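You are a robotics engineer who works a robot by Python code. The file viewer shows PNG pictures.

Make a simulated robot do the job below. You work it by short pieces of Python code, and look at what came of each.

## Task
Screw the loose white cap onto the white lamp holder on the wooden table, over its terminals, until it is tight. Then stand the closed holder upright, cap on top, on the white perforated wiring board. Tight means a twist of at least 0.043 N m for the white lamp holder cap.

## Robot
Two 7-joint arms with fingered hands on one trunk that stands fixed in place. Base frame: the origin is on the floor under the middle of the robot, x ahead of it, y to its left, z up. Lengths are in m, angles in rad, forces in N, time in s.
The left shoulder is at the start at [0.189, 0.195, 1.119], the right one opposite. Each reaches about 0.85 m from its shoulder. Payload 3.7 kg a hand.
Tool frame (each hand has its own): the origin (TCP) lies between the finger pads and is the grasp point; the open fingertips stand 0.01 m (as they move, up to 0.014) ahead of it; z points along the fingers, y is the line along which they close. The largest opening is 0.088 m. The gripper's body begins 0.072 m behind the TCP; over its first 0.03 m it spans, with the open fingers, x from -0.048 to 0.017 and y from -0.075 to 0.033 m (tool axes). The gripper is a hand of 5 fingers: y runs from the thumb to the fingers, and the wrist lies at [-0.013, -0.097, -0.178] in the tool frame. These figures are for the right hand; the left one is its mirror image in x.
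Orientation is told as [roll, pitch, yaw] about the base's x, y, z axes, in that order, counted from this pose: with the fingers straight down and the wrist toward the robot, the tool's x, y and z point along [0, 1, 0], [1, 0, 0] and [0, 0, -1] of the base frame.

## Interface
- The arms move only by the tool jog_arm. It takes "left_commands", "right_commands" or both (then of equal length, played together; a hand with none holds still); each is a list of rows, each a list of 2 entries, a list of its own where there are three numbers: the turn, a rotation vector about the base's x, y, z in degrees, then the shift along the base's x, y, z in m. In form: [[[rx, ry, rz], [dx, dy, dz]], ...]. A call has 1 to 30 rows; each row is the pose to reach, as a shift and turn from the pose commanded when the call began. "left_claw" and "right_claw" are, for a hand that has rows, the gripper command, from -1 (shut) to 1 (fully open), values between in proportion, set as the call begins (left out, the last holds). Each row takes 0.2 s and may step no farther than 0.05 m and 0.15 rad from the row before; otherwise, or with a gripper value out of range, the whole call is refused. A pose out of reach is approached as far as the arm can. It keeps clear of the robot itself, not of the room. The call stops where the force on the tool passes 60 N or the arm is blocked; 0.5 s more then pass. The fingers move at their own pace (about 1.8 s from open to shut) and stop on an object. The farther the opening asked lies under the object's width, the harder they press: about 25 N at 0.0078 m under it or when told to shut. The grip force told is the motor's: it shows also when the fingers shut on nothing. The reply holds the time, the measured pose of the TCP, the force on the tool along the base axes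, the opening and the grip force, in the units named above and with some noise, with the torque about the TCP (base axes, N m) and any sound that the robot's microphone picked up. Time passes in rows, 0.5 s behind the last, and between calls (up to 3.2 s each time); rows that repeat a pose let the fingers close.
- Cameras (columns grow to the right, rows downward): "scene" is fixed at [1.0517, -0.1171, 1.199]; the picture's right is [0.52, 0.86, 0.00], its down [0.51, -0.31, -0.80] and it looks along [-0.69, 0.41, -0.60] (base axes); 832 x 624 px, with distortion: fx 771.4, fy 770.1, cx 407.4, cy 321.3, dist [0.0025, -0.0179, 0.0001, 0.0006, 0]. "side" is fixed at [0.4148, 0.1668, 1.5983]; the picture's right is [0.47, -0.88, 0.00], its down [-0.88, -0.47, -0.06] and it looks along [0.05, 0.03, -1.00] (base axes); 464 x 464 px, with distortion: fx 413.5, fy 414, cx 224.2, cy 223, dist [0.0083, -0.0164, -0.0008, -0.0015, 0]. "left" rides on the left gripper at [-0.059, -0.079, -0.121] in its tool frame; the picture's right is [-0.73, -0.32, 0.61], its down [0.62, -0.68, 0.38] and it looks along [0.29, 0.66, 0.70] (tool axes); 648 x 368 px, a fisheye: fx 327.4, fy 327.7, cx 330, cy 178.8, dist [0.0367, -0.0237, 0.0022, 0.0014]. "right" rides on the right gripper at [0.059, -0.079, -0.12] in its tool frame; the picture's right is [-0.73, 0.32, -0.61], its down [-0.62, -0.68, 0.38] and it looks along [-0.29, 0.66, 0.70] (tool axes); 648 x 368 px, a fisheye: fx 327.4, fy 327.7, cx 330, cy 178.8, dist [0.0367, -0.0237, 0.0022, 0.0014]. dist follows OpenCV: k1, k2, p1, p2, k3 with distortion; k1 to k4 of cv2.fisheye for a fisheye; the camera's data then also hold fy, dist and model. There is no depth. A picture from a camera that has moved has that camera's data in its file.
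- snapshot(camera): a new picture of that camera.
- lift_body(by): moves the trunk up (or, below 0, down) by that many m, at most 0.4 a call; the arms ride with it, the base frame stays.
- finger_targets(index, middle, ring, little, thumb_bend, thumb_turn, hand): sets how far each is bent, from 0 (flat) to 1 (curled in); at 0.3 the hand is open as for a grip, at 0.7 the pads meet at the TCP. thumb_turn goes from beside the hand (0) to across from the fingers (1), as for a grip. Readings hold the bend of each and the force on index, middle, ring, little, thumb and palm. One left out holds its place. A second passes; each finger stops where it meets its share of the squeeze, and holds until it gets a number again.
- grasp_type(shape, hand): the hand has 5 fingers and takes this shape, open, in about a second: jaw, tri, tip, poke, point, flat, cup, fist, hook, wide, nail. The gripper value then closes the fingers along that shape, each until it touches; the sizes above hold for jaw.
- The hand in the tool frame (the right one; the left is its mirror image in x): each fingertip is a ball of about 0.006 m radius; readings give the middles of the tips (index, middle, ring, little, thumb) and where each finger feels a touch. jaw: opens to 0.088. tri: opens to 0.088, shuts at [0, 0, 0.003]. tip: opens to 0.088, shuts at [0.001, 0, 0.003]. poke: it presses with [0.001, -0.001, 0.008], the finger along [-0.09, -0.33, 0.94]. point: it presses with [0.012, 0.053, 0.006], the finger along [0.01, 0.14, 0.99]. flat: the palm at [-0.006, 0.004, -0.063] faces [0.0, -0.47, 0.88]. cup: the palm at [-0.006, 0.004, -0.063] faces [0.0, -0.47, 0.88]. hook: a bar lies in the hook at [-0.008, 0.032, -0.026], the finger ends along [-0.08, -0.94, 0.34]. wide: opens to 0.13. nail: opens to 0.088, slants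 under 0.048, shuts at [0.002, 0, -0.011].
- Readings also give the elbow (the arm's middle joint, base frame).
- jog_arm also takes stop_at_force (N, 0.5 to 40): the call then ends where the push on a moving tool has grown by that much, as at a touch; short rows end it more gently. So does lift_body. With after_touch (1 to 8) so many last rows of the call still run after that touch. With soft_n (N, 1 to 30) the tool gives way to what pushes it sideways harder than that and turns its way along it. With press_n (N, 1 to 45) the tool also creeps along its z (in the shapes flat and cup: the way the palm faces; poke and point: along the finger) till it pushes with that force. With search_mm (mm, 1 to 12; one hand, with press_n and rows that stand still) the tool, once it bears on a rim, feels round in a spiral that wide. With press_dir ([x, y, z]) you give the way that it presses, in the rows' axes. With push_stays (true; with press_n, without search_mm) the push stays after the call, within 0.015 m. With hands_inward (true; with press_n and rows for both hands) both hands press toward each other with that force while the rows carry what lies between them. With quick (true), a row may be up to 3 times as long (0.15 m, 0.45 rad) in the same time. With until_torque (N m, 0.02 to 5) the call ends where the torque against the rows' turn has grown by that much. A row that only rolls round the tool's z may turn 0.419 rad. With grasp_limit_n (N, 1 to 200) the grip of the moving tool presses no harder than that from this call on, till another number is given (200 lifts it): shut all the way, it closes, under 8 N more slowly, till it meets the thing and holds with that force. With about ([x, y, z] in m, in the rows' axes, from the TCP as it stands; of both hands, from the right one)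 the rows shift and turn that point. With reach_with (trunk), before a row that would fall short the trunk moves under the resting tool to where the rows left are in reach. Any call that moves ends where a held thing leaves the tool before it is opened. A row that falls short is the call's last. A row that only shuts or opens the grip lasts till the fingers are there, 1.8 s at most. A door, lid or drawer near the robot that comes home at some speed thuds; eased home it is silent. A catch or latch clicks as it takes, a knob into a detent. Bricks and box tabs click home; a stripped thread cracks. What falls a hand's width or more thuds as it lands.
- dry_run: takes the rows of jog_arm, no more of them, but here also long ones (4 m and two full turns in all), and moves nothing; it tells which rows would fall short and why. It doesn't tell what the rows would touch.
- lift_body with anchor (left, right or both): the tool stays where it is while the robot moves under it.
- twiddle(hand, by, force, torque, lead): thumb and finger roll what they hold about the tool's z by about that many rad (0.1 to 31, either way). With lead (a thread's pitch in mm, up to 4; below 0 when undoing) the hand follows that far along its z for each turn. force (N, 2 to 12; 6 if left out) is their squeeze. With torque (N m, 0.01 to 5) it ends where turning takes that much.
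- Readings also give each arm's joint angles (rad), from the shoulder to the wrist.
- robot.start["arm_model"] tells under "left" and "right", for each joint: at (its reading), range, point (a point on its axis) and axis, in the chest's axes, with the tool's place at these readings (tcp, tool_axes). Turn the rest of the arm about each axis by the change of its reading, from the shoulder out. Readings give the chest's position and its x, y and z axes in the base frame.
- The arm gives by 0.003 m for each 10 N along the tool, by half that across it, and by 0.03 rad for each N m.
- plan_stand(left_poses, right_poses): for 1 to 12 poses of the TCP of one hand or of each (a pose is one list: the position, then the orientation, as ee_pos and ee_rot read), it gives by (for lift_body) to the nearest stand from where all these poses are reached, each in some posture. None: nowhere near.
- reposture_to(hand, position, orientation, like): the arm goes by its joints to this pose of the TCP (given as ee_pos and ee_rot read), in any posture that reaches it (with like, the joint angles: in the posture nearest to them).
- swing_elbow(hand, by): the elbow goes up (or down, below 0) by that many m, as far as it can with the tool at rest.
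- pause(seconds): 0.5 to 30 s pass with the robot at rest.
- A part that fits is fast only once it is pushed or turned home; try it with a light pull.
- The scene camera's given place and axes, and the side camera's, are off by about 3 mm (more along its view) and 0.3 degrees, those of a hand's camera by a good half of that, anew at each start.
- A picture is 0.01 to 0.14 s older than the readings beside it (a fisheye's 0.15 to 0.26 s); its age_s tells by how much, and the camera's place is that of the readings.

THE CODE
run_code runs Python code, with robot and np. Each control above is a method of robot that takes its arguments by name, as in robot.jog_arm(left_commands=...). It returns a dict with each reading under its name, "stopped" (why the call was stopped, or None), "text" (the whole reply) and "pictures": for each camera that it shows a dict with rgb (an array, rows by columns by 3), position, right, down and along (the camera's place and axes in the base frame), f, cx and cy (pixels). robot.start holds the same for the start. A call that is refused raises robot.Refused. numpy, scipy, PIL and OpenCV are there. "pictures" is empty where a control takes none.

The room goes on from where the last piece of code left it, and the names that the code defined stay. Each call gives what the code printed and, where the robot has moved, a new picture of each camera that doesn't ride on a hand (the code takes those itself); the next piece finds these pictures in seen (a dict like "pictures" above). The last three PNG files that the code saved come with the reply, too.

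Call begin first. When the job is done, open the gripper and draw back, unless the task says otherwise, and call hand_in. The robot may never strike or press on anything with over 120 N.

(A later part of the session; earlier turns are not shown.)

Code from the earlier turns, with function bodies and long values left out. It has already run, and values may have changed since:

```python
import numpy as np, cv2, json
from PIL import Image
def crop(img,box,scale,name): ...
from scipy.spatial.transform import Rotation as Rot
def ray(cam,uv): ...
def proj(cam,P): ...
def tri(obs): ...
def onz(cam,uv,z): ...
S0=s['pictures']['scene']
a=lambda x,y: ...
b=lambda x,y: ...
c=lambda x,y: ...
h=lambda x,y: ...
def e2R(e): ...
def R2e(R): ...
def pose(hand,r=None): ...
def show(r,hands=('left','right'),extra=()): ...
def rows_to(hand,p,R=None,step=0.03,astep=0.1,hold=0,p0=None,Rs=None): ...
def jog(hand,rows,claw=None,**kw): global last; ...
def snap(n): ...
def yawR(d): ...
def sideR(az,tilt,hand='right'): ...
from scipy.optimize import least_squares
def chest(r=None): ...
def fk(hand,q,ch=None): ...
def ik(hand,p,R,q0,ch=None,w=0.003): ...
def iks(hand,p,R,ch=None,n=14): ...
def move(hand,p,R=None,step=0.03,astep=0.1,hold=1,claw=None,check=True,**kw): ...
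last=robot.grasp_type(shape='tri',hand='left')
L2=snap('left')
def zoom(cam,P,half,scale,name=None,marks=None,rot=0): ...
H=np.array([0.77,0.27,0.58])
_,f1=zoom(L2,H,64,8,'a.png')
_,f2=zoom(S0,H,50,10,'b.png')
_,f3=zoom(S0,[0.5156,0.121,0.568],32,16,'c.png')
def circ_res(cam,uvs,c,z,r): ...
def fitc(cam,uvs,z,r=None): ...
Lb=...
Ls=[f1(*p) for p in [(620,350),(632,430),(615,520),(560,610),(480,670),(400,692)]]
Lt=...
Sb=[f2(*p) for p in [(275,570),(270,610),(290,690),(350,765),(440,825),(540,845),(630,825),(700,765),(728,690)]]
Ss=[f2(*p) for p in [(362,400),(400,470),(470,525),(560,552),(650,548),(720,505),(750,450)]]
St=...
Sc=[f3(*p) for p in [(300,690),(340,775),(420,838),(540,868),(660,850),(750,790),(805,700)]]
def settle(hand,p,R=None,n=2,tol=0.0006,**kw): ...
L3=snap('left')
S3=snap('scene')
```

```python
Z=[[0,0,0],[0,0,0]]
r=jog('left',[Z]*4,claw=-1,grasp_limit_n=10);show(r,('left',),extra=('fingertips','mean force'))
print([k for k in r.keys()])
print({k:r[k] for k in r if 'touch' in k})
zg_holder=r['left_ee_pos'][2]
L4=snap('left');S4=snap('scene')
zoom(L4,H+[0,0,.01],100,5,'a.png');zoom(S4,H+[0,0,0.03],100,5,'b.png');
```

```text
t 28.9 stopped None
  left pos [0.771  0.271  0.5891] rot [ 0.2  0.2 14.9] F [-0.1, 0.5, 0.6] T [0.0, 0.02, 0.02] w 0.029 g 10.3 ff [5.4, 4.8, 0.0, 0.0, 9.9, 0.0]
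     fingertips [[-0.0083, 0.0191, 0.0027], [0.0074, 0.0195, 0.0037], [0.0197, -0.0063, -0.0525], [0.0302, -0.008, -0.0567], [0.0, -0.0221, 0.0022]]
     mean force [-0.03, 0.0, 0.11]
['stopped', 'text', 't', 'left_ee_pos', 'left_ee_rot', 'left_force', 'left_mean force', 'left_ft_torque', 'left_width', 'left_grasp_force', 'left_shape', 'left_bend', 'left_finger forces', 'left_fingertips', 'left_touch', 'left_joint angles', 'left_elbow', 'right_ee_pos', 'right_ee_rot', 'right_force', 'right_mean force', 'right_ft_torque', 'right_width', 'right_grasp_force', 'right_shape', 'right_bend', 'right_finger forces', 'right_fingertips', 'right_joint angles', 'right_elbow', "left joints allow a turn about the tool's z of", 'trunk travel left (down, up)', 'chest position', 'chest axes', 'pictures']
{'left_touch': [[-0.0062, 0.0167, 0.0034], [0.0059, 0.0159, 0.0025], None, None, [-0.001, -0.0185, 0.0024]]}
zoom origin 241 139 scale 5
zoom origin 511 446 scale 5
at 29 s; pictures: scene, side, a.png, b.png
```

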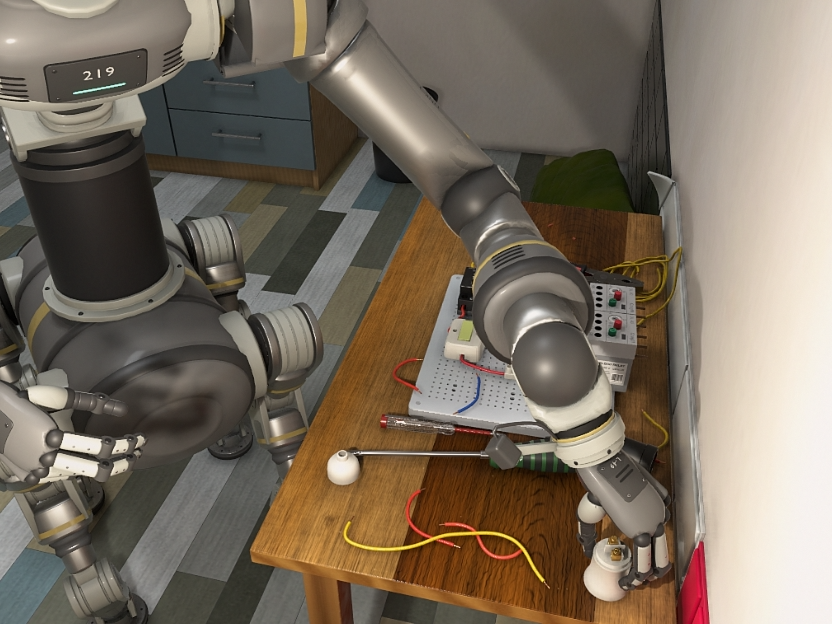

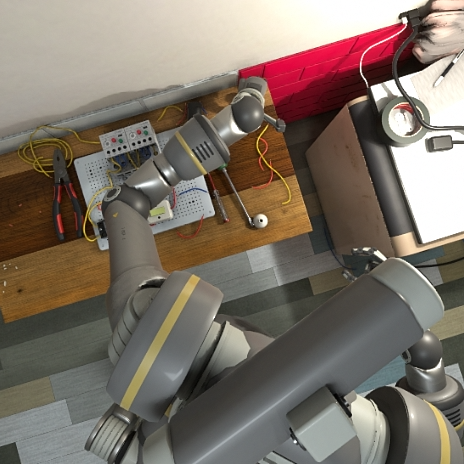

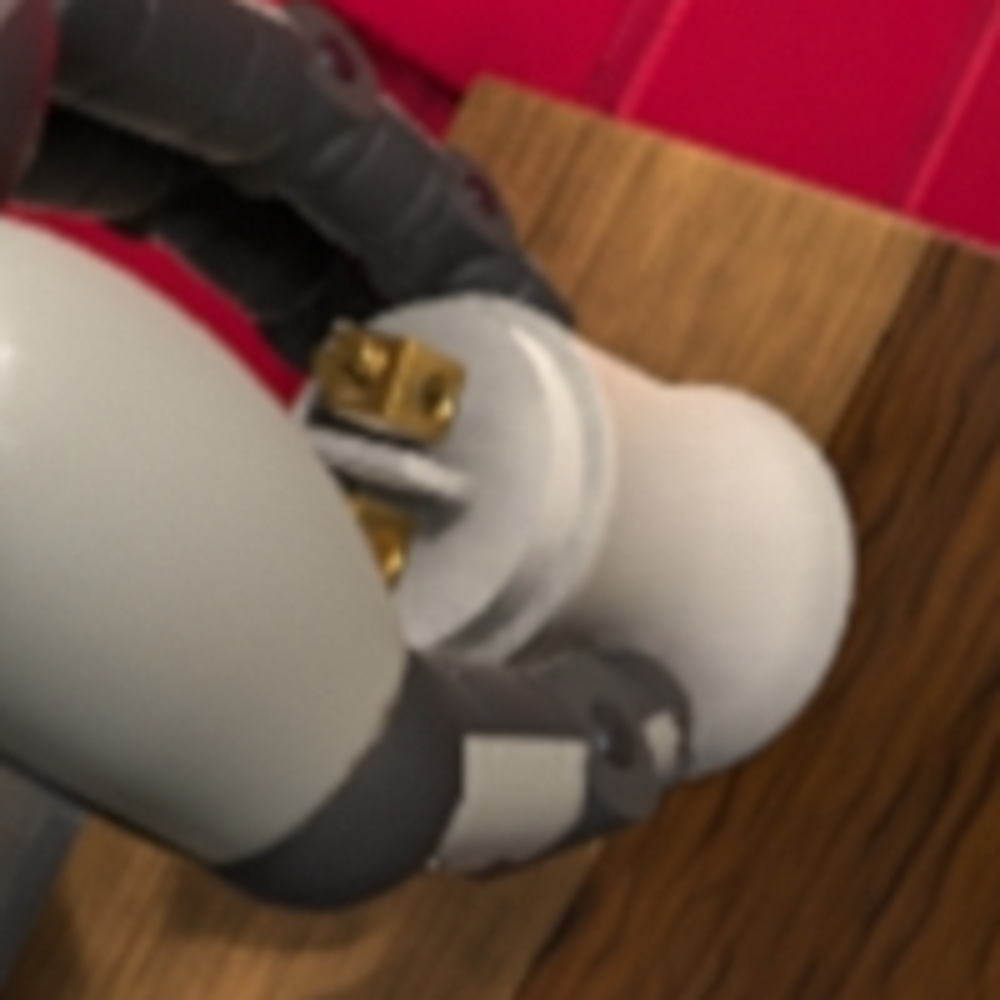

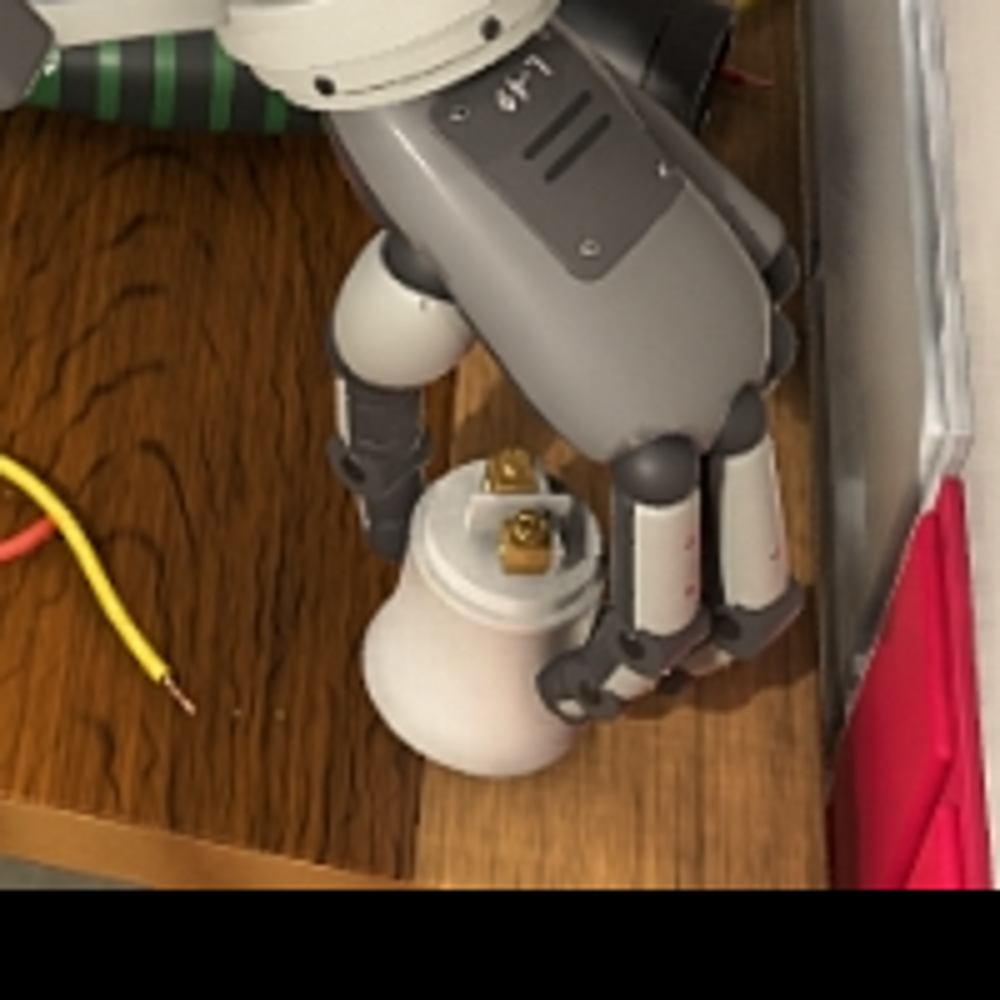

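```python
for n,uv in {'y end':a(160,412),'y bend':a(135,465),'y3':a(200,503),'sd tip':f3(640,352),'sd shaft':a(400,219),'red end':a(375,326)}.items(): print(n,onz(S0,uv,0.557))
p=pose('left')[0]
move('left',p+[-0.005,-0.005,0.06],step=0.01,hold=1)
W=np.array([0.555,0.058])
move('left',[0.68,0.17,0.66],yawR(5),step=0.02)
move('left',[W[0],W[1],0.625],yawR(-10),step=0.02,hold=4)
show(last,extra=('joint angles','elbow'))
L5=snap('left');Image.fromarray(L5['rgb']).resize((1296,736),Image.LANCZOS).save('a.png')
```

```text
y end [0.5798 0.1012 0.557 ]
y bend [0.5952 0.0836 0.557 ]
y3 [0.6201 0.095  0.557 ]
sd tip [0.4968 0.1394 0.557 ]
sd shaft [0.5462 0.221  0.557 ]
red end [0.5856 0.1852 0.557 ]
t 31.0 stopped None
  left pos [0.7659 0.266  0.6513] rot [ 0.2  0.2 14.9] F [0.4, 0.3, -1.2] T [-0.01, -0.01, -0.01] w 0.0289 g 9.9 ff [5.3, 4.8, 0.0, 0.0, 9.8, 0.0]
t 32.7 stopped None
  left pos [0.6785 0.1698 0.6579] rot [-0.4 -0.2  5. ] F [-0.7, 0.3, -0.7] T [0.01, 0.04, 0.01] w 0.0282 g 10.1 ff [5.0, 4.8, 0.1, 0.1, 10.1, 0.0]
t 35.4 stopped None
  left pos [0.5569 0.0599 0.6258] rot [ 0.2  0.1 -9.7] F [0.4, 0.2, 0.6] T [-0.01, 0.0, 0.0] w 0.0274 g 10.0 ff [4.8, 5.1, 0.0, 0.1, 9.8, 0.0]
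t 35.4 stopped None
  left pos [0.5569 0.0599 0.6258] rot [ 0.2  0.1 -9.7] F [0.4, 0.2, 0.6] T [-0.01, 0.0, 0.0] w 0.0274 g 10.0 ff [4.8, 5.1, 0.0, 0.1, 9.8, 0.0]
     joint angles [0.97, 0.56, -0.913, 2.335, -0.031, -1.527, 0.883]
     elbow [0.3264, 0.3509, 0.7217]
  right pos [ 0.5129 -0.0792  0.7296] rot [59.9  6.   0. ] F [0.0, 0.0, -0.2] T [-0.01, 0.05, 0.01] w 0.036 g 0.0 ff [0.0, 0.1, 0.0, 0.1, 0.0, 0.0]
     joint angles [0.356, 0.817, -0.183, 2.513, 0.826, -0.663, 1.079]
     elbow [0.1871, -0.4342, 0.7912]
at 35 s; pictures: scene, side, a.png
```

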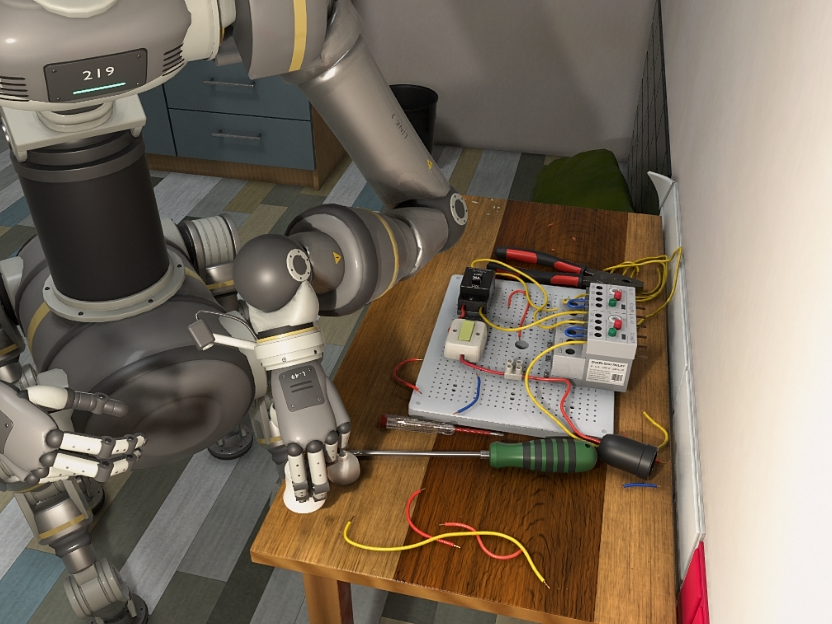

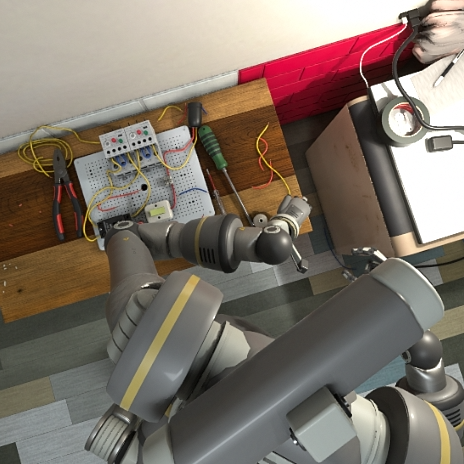

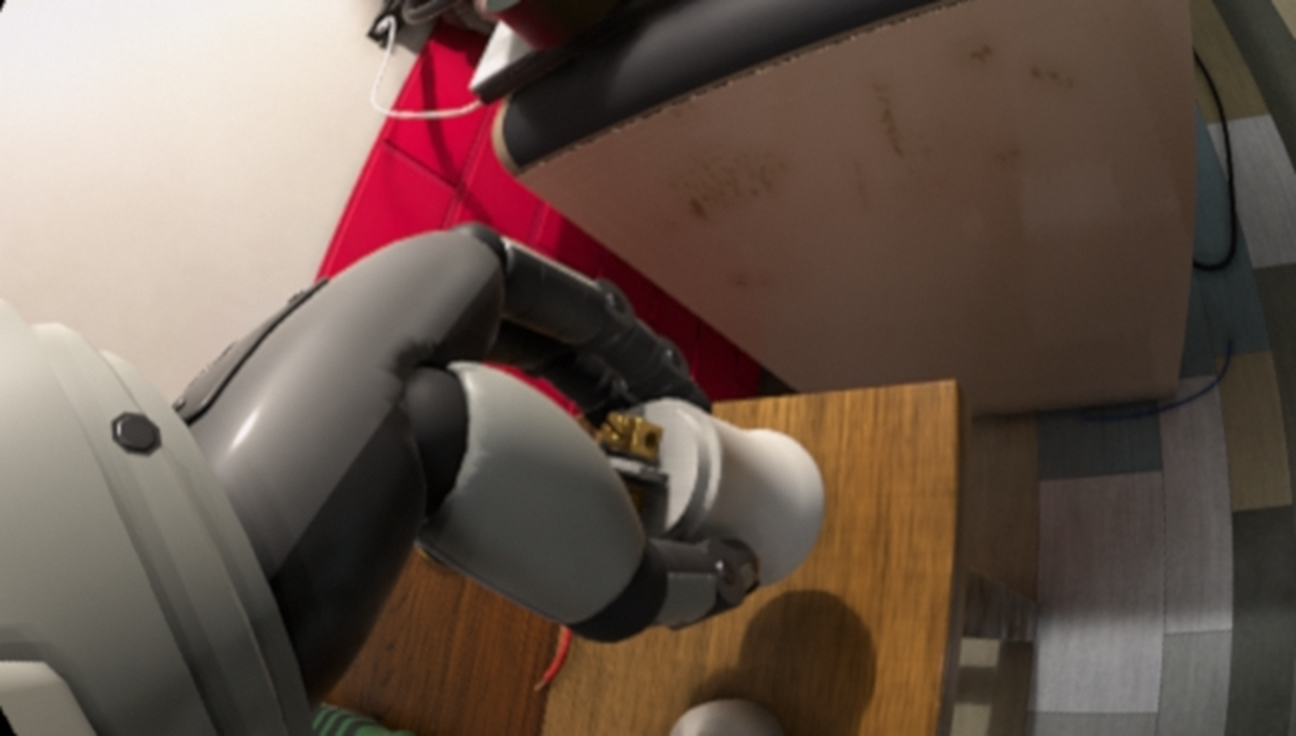

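```python
last=robot.pause(seconds=1.0);show(last,('left',),extra=('fingertips','touch','mean force'))
L6=snap('left');S6=snap('scene')
p=pose('left')[0]
_,f1=zoom(L6,p,100,5,'a.png');_,f2=zoom(S6,p,60,8,'b.png');
Rc=snap('right');Image.fromarray(Rc['rgb']).resize((1296,736),Image.LANCZOS).save('c.png')
```

```text
t 36.4 stopped None
  left pos [0.557  0.06   0.6259] rot [ 0.2  0.1 -9.7] F [0.4, -0.5, -1.2] T [0.02, -0.02, -0.04] w 0.0274 g 10.2 ff [4.7, 5.1, 0.0, 0.1, 9.9, 0.0]
     fingertips [[-0.0079, 0.0188, 0.003], [0.0077, 0.019, 0.0034], [0.0208, -0.0047, -0.0549], [0.0312, -0.004, -0.0587], [-0.0002, -0.0204, 0.0023]]
     touch [[-0.0061, 0.0164, 0.0031], [0.0068, 0.0151, 0.0029], None, None, [-0.0009, -0.0176, 0.0022]]
     mean force [0.1, 0.11, -0.1]
zoom origin 242 142 scale 5
zoom origin 242 413 scale 8
at 36 s; pictures: scene, side, a.png, b.png, c.png
```

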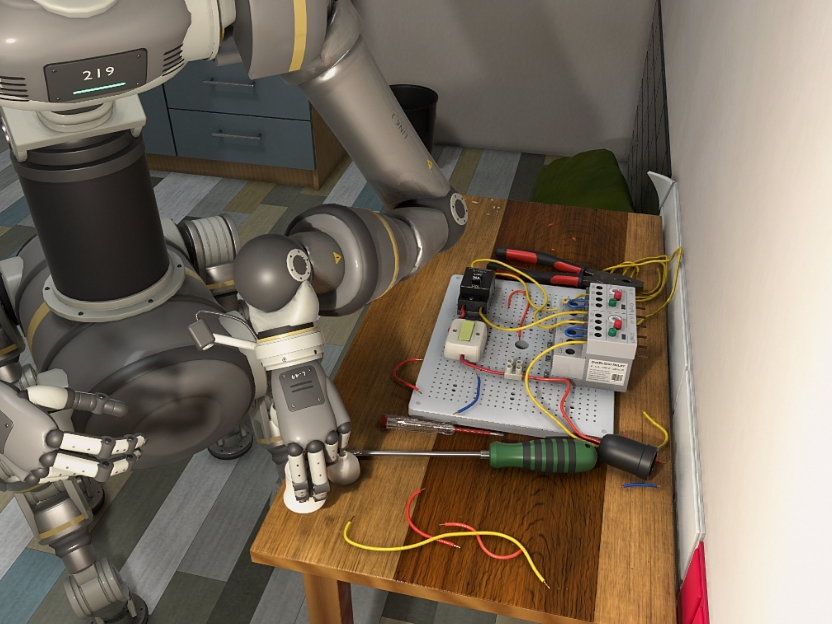

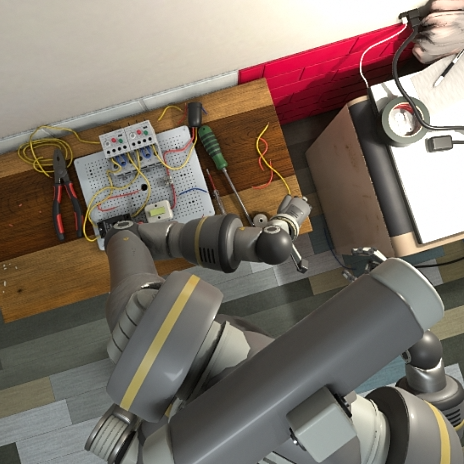

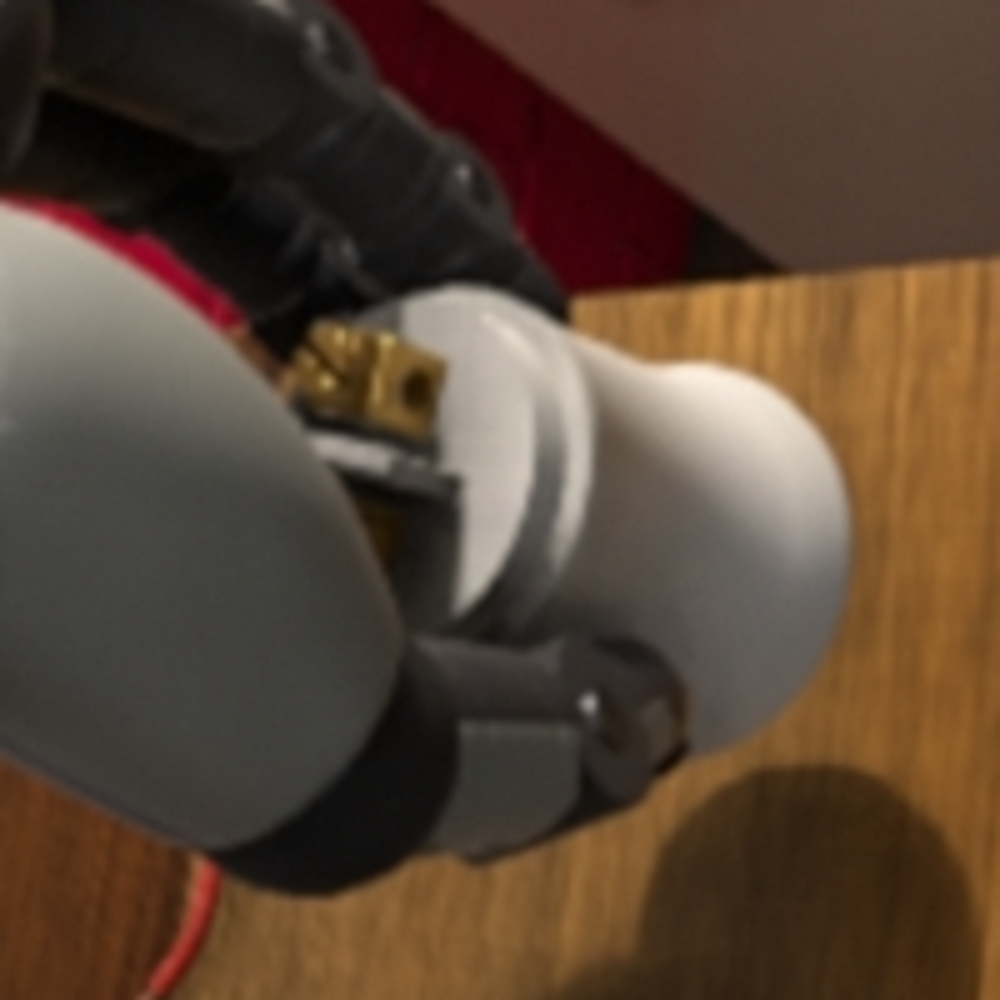

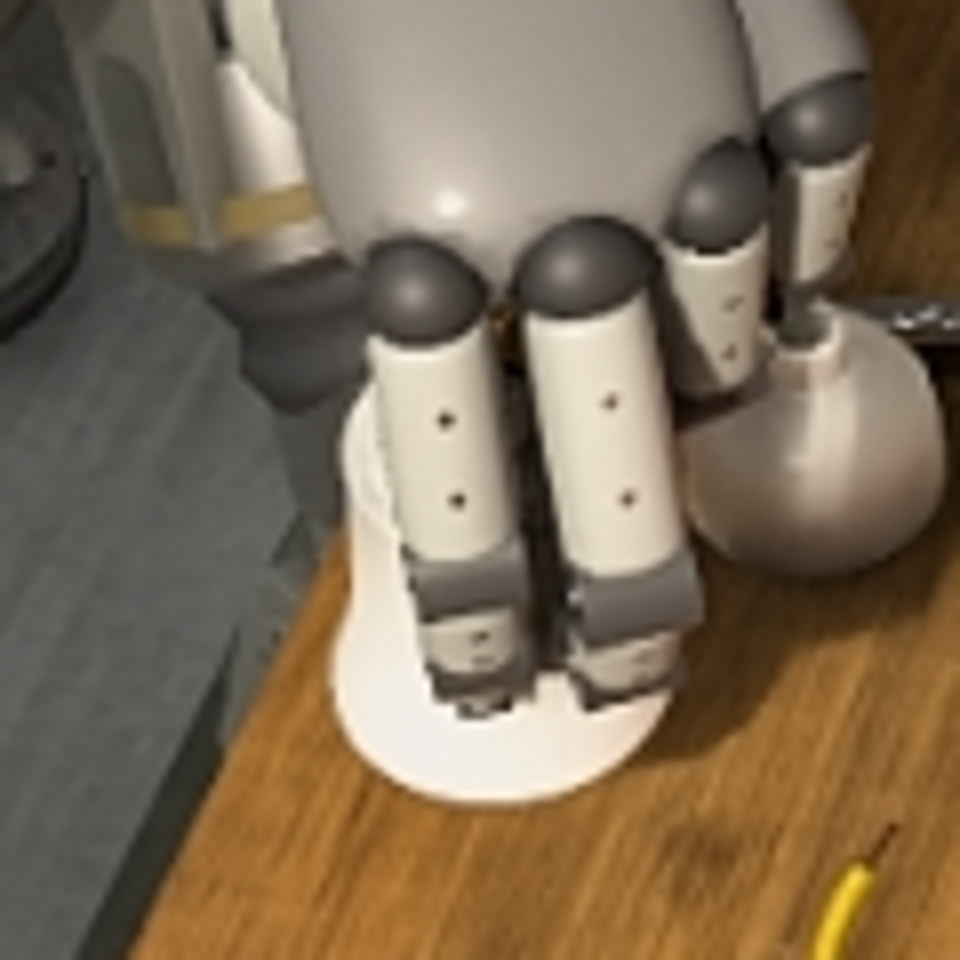

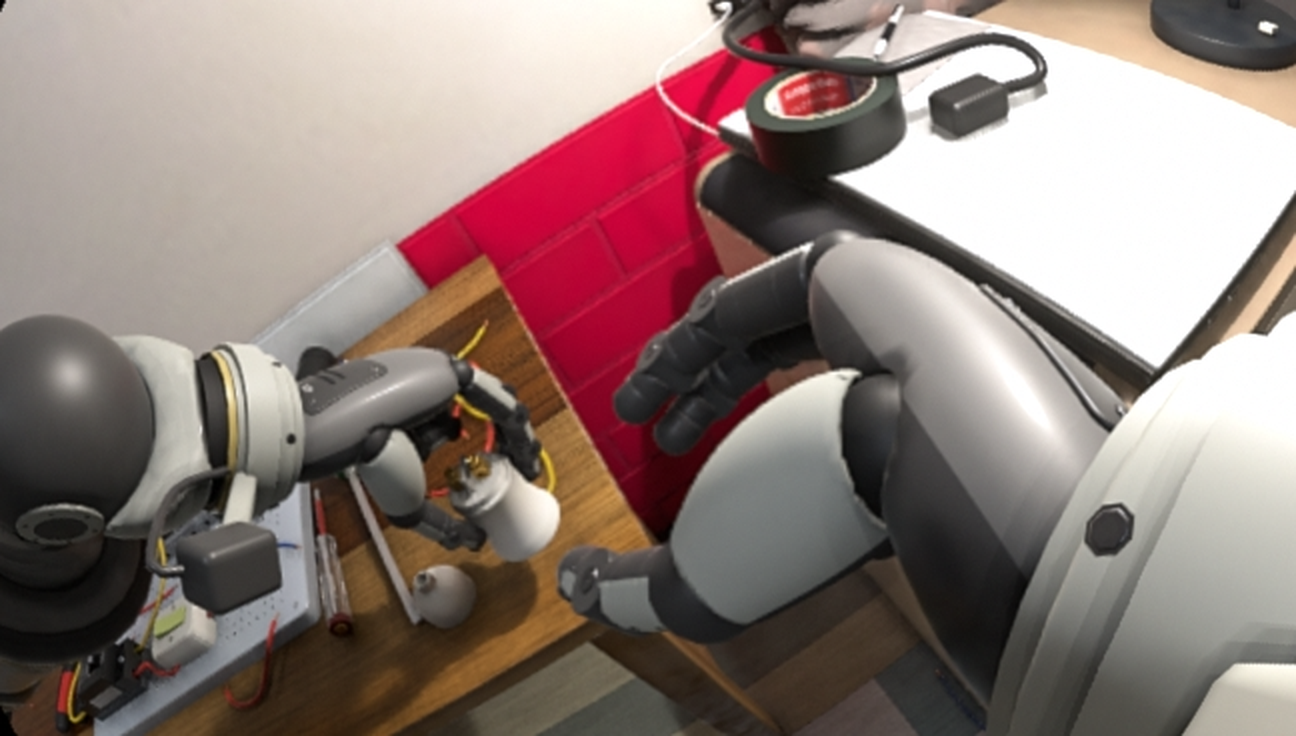

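```python
move('left',[0.554,0.058,0.598],None,step=0.008,hold=1)
p=pose('left')[0]
r=jog('left',[[[0,0,0],[0,0,-0.001*i]] for i in range(1,17)],stop_at_force=2.5);show(r,('left',))
last=robot.pause(seconds=0.6);show(last,('left',),extra=('fingertips','mean force'))
```

```text
t 37.6 stopped None
  left pos [0.5538 0.056  0.5972] rot [ 0.2  0.1 -9.7] F [0.9, -0.8, -0.8] T [0.02, 0.0, -0.02] w 0.0274 g 9.7 ff [4.7, 5.1, 0.0, 0.1, 9.9, 0.0]
t 40.4 stopped stopped in row 11 (left hand): the force on the tool changed by as much as was asked; the commanded pose now lies on the row's line, as far along as the tool got
  left pos [0.5528 0.056  0.589 ] rot [ 0.2  0.1 -9.7] F [-1.2, 0.4, 1.7] T [0.03, 0.03, -0.02] w 0.0281 g 9.9 ff [6.1, 5.4, 0.0, 0.1, 10.3, 0.0]
t 41.0 stopped None
  left pos [0.5528 0.0558 0.589 ] rot [ 0.2  0.1 -9.7] F [-0.7, -0.3, 1.0] T [0.02, -0.01, 0.01] w 0.0281 g 9.6 ff [6.0, 5.3, 0.0, 0.1, 10.3, 0.0]
     fingertips [[-0.0056, 0.019, 0.0033], [0.0065, 0.0189, 0.0026], [0.0208, -0.0047, -0.0549], [0.0312, -0.004, -0.0587], [-0.0002, -0.0204, 0.0023]]
     mean force [-0.07, 0.39, 0.65]
at 41 s; pictures: scene, side
```

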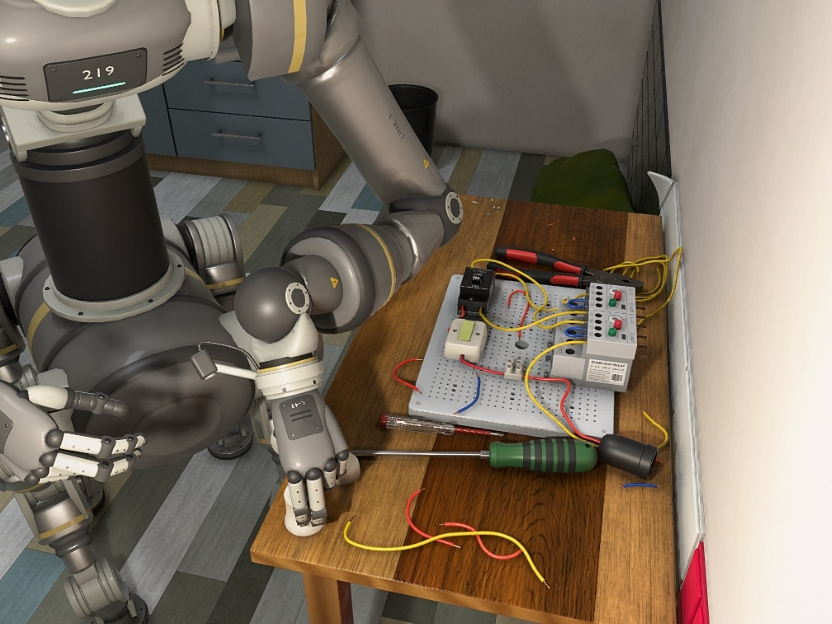

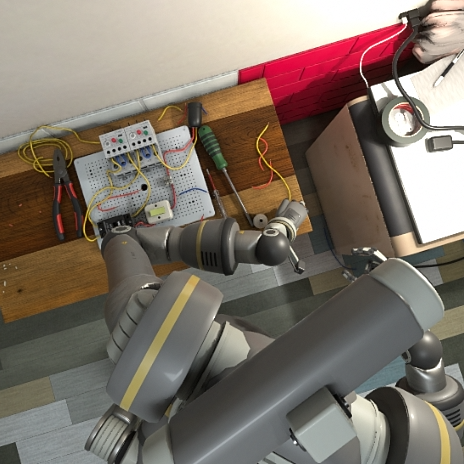

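```python
r=jog('left',[Z]*3,claw=0.35);show(r,('left',))
p=pose('left')[0]
move('left',p+[0,0,0.05],None,step=0.01,hold=3)
L7=snap('left');R7=snap('right')
move('left',[0.535,0.115,0.64],yawR(10),step=0.015,hold=4)
L8=snap('left');R8=snap('right');S8=snap('scene')
Image.fromarray(L8['rgb']).resize((1296,736),Image.LANCZOS).save('a.png')
Hp=np.array([0.553,0.056,0.58])
_,f1=zoom(L7,Hp,64,8,'b.png');_,f2=zoom(R8,Hp,50,10,'c.png')
```

```text
t 42.9 stopped None
  left pos [0.5528 0.0558 0.5888] rot [ 0.2  0.1 -9.7] F [0.1, 1.8, 0.2] T [-0.02, -0.01, 0.01] w 0.0591 g 0.1 ff [0.1, 0.0, 0.0, 0.0, 0.0, 0.1]
t 44.8 stopped None
  left pos [0.5526 0.0573 0.6394] rot [ 0.2  0.1 -9.7] F [0.7, -0.1, 0.2] T [0.02, 0.01, -0.01] w 0.0591 g 0.0 ff [0.0, 0.0, 0.0, 0.0, 0.0, 0.1]
t 46.7 stopped None
  left pos [0.5359 0.114  0.6405] rot [-0.2 -0.1  9.8] F [0.5, -0.3, 0.2] T [-0.02, 0.01, -0.03] w 0.0591 g 0.0 ff [0.0, 0.0, 0.0, 0.0, 0.1, 0.1]
zoom origin 334 199 scale 8
zoom origin 222 222 scale 10
at 47 s; pictures: scene, side, a.png, b.png, c.png
```

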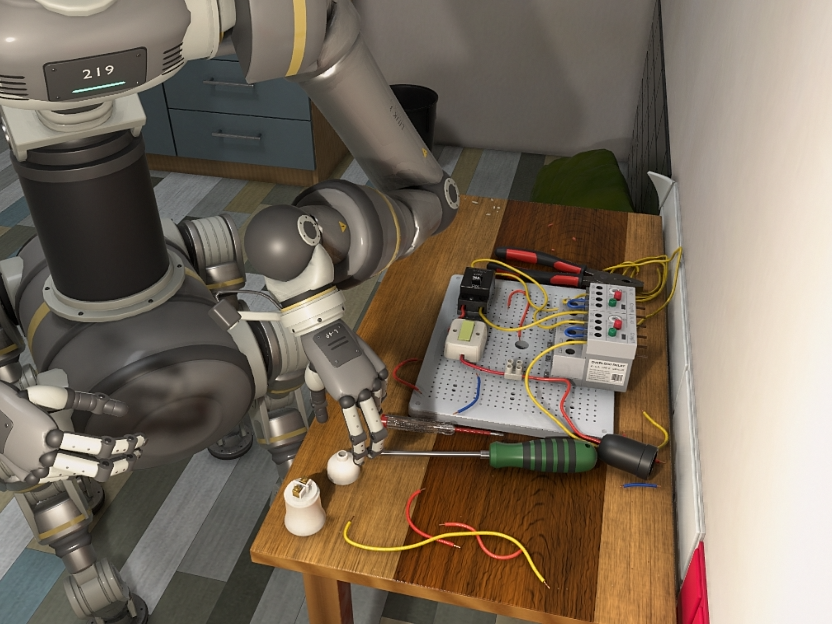

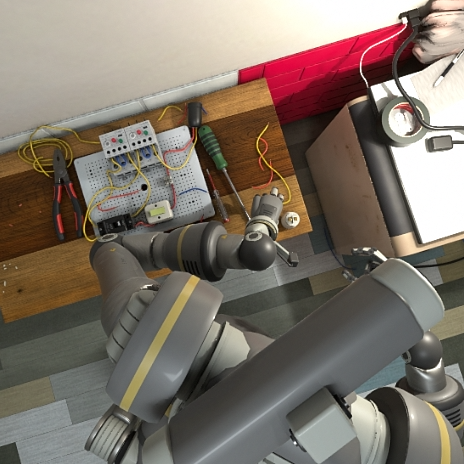

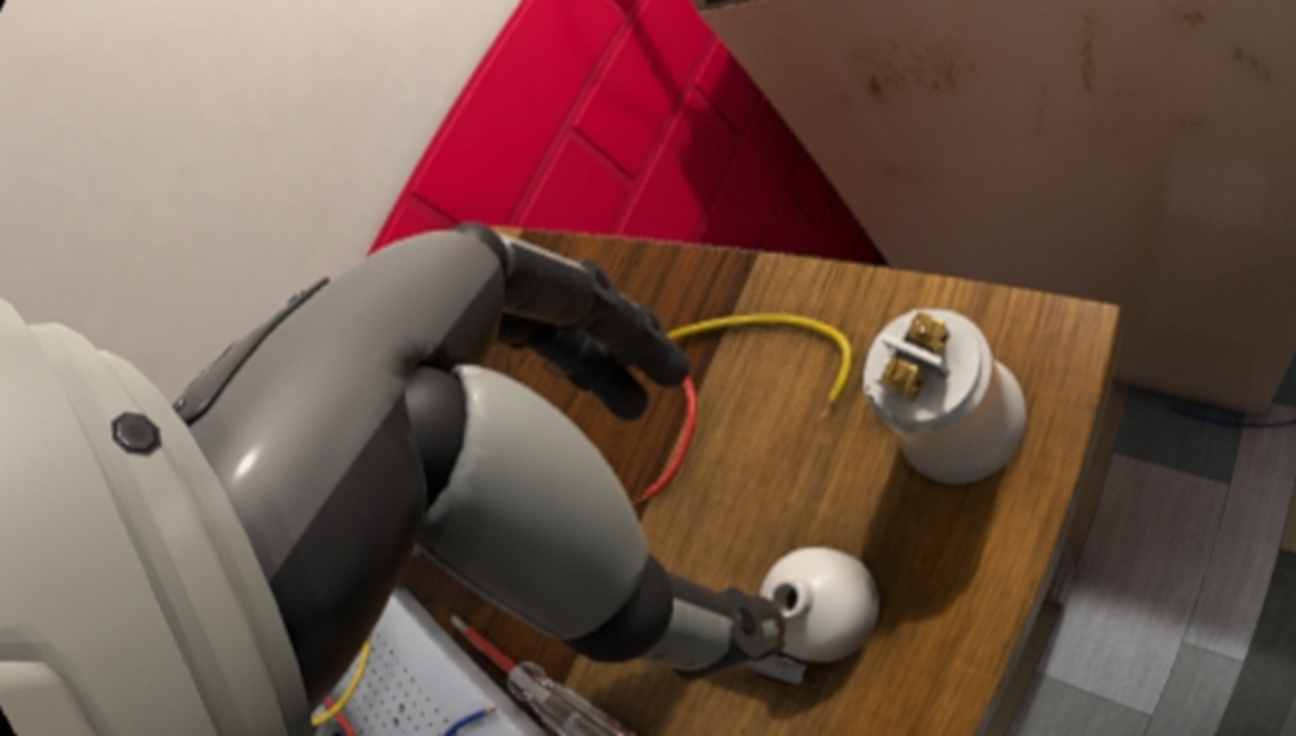

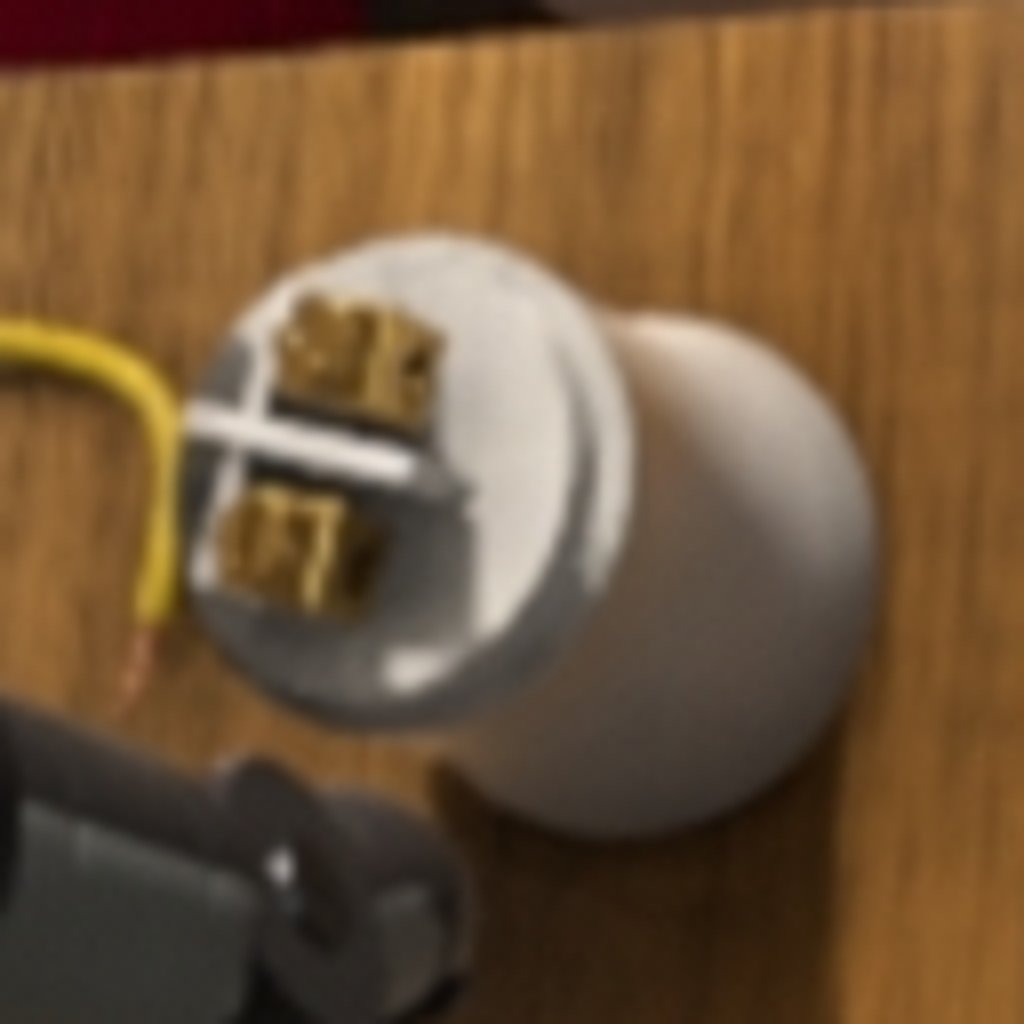

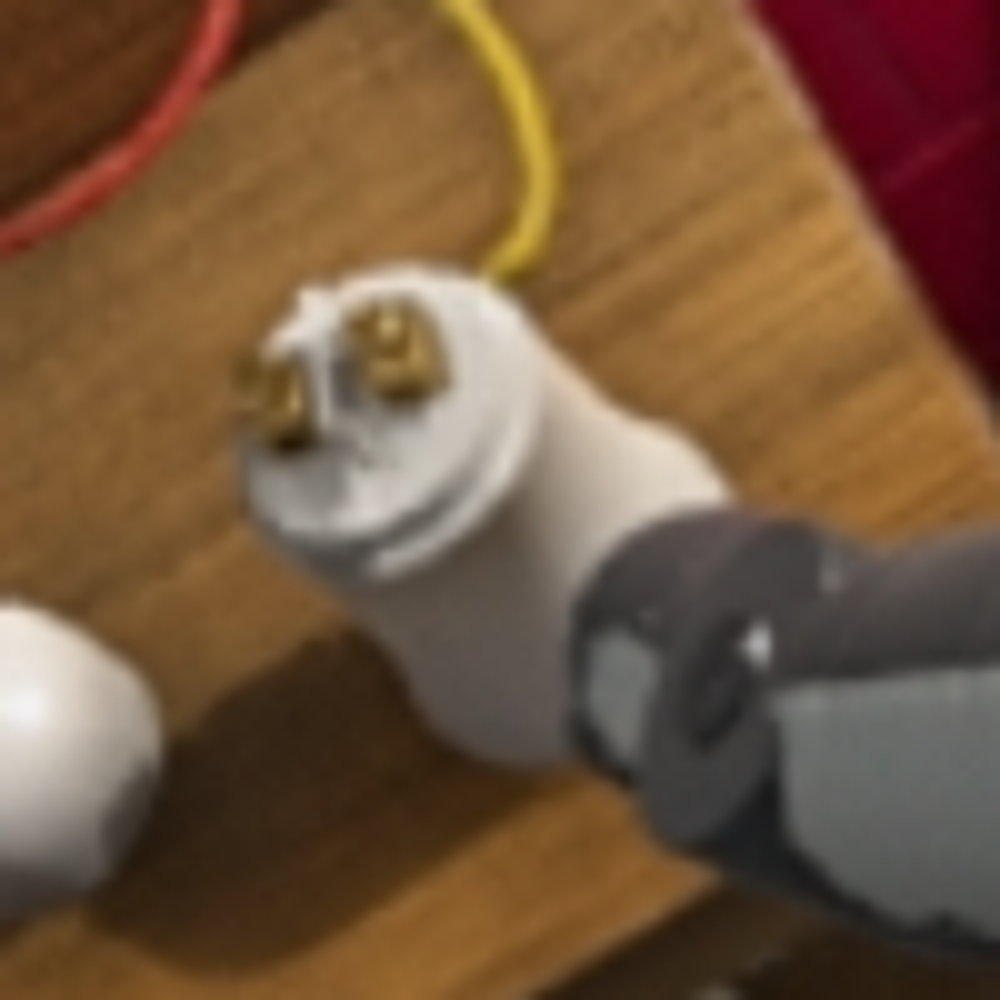

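```python
Cp=np.array([0.517,0.122,0.568])
move('left',[0.535,0.135,0.615],yawR(15),step=0.01,hold=4)
L9=snap('left');R9=snap('right')
_,g1=zoom(L9,Cp,64,8,'a.png');_,g2=zoom(R9,Cp,32,16,'b.png');_,g3=zoom(L8,Cp,50,10,'c.png')
Lb=[f1(*p) for p in [(690,315),(780,365),(845,450),(878,560),(860,670),(800,760),(715,822),(620,840),(530,820),(460,770)]]
Ls=[f1(*p) for p in [(600,320),(632,400),(634,480),(605,580),(550,660),(470,718),(380,730)]]
print(fitc(L7,Lb,0.557),fitc(L7,Ls,0.599))
```

```text
t 48.4 stopped None
  left pos [0.5348 0.1368 0.613 ] rot [ 0.3 -0.2 14.8] F [1.1, -0.4, 0.2] T [0.0, -0.01, -0.01] w 0.0591 g 0.0 ff [0.0, 0.0, 0.0, 0.0, 0.0, 0.0]
zoom origin 350 216 scale 8
zoom origin 190 263 scale 16
zoom origin 354 247 scale 10
(array([0.5525, 0.0572, 0.0221]), np.float64(0.00038)) (array([0.552 , 0.0559, 0.0181]), np.float64(0.00012))
at 48 s; pictures: scene, side, a.png, b.png, c.png
```

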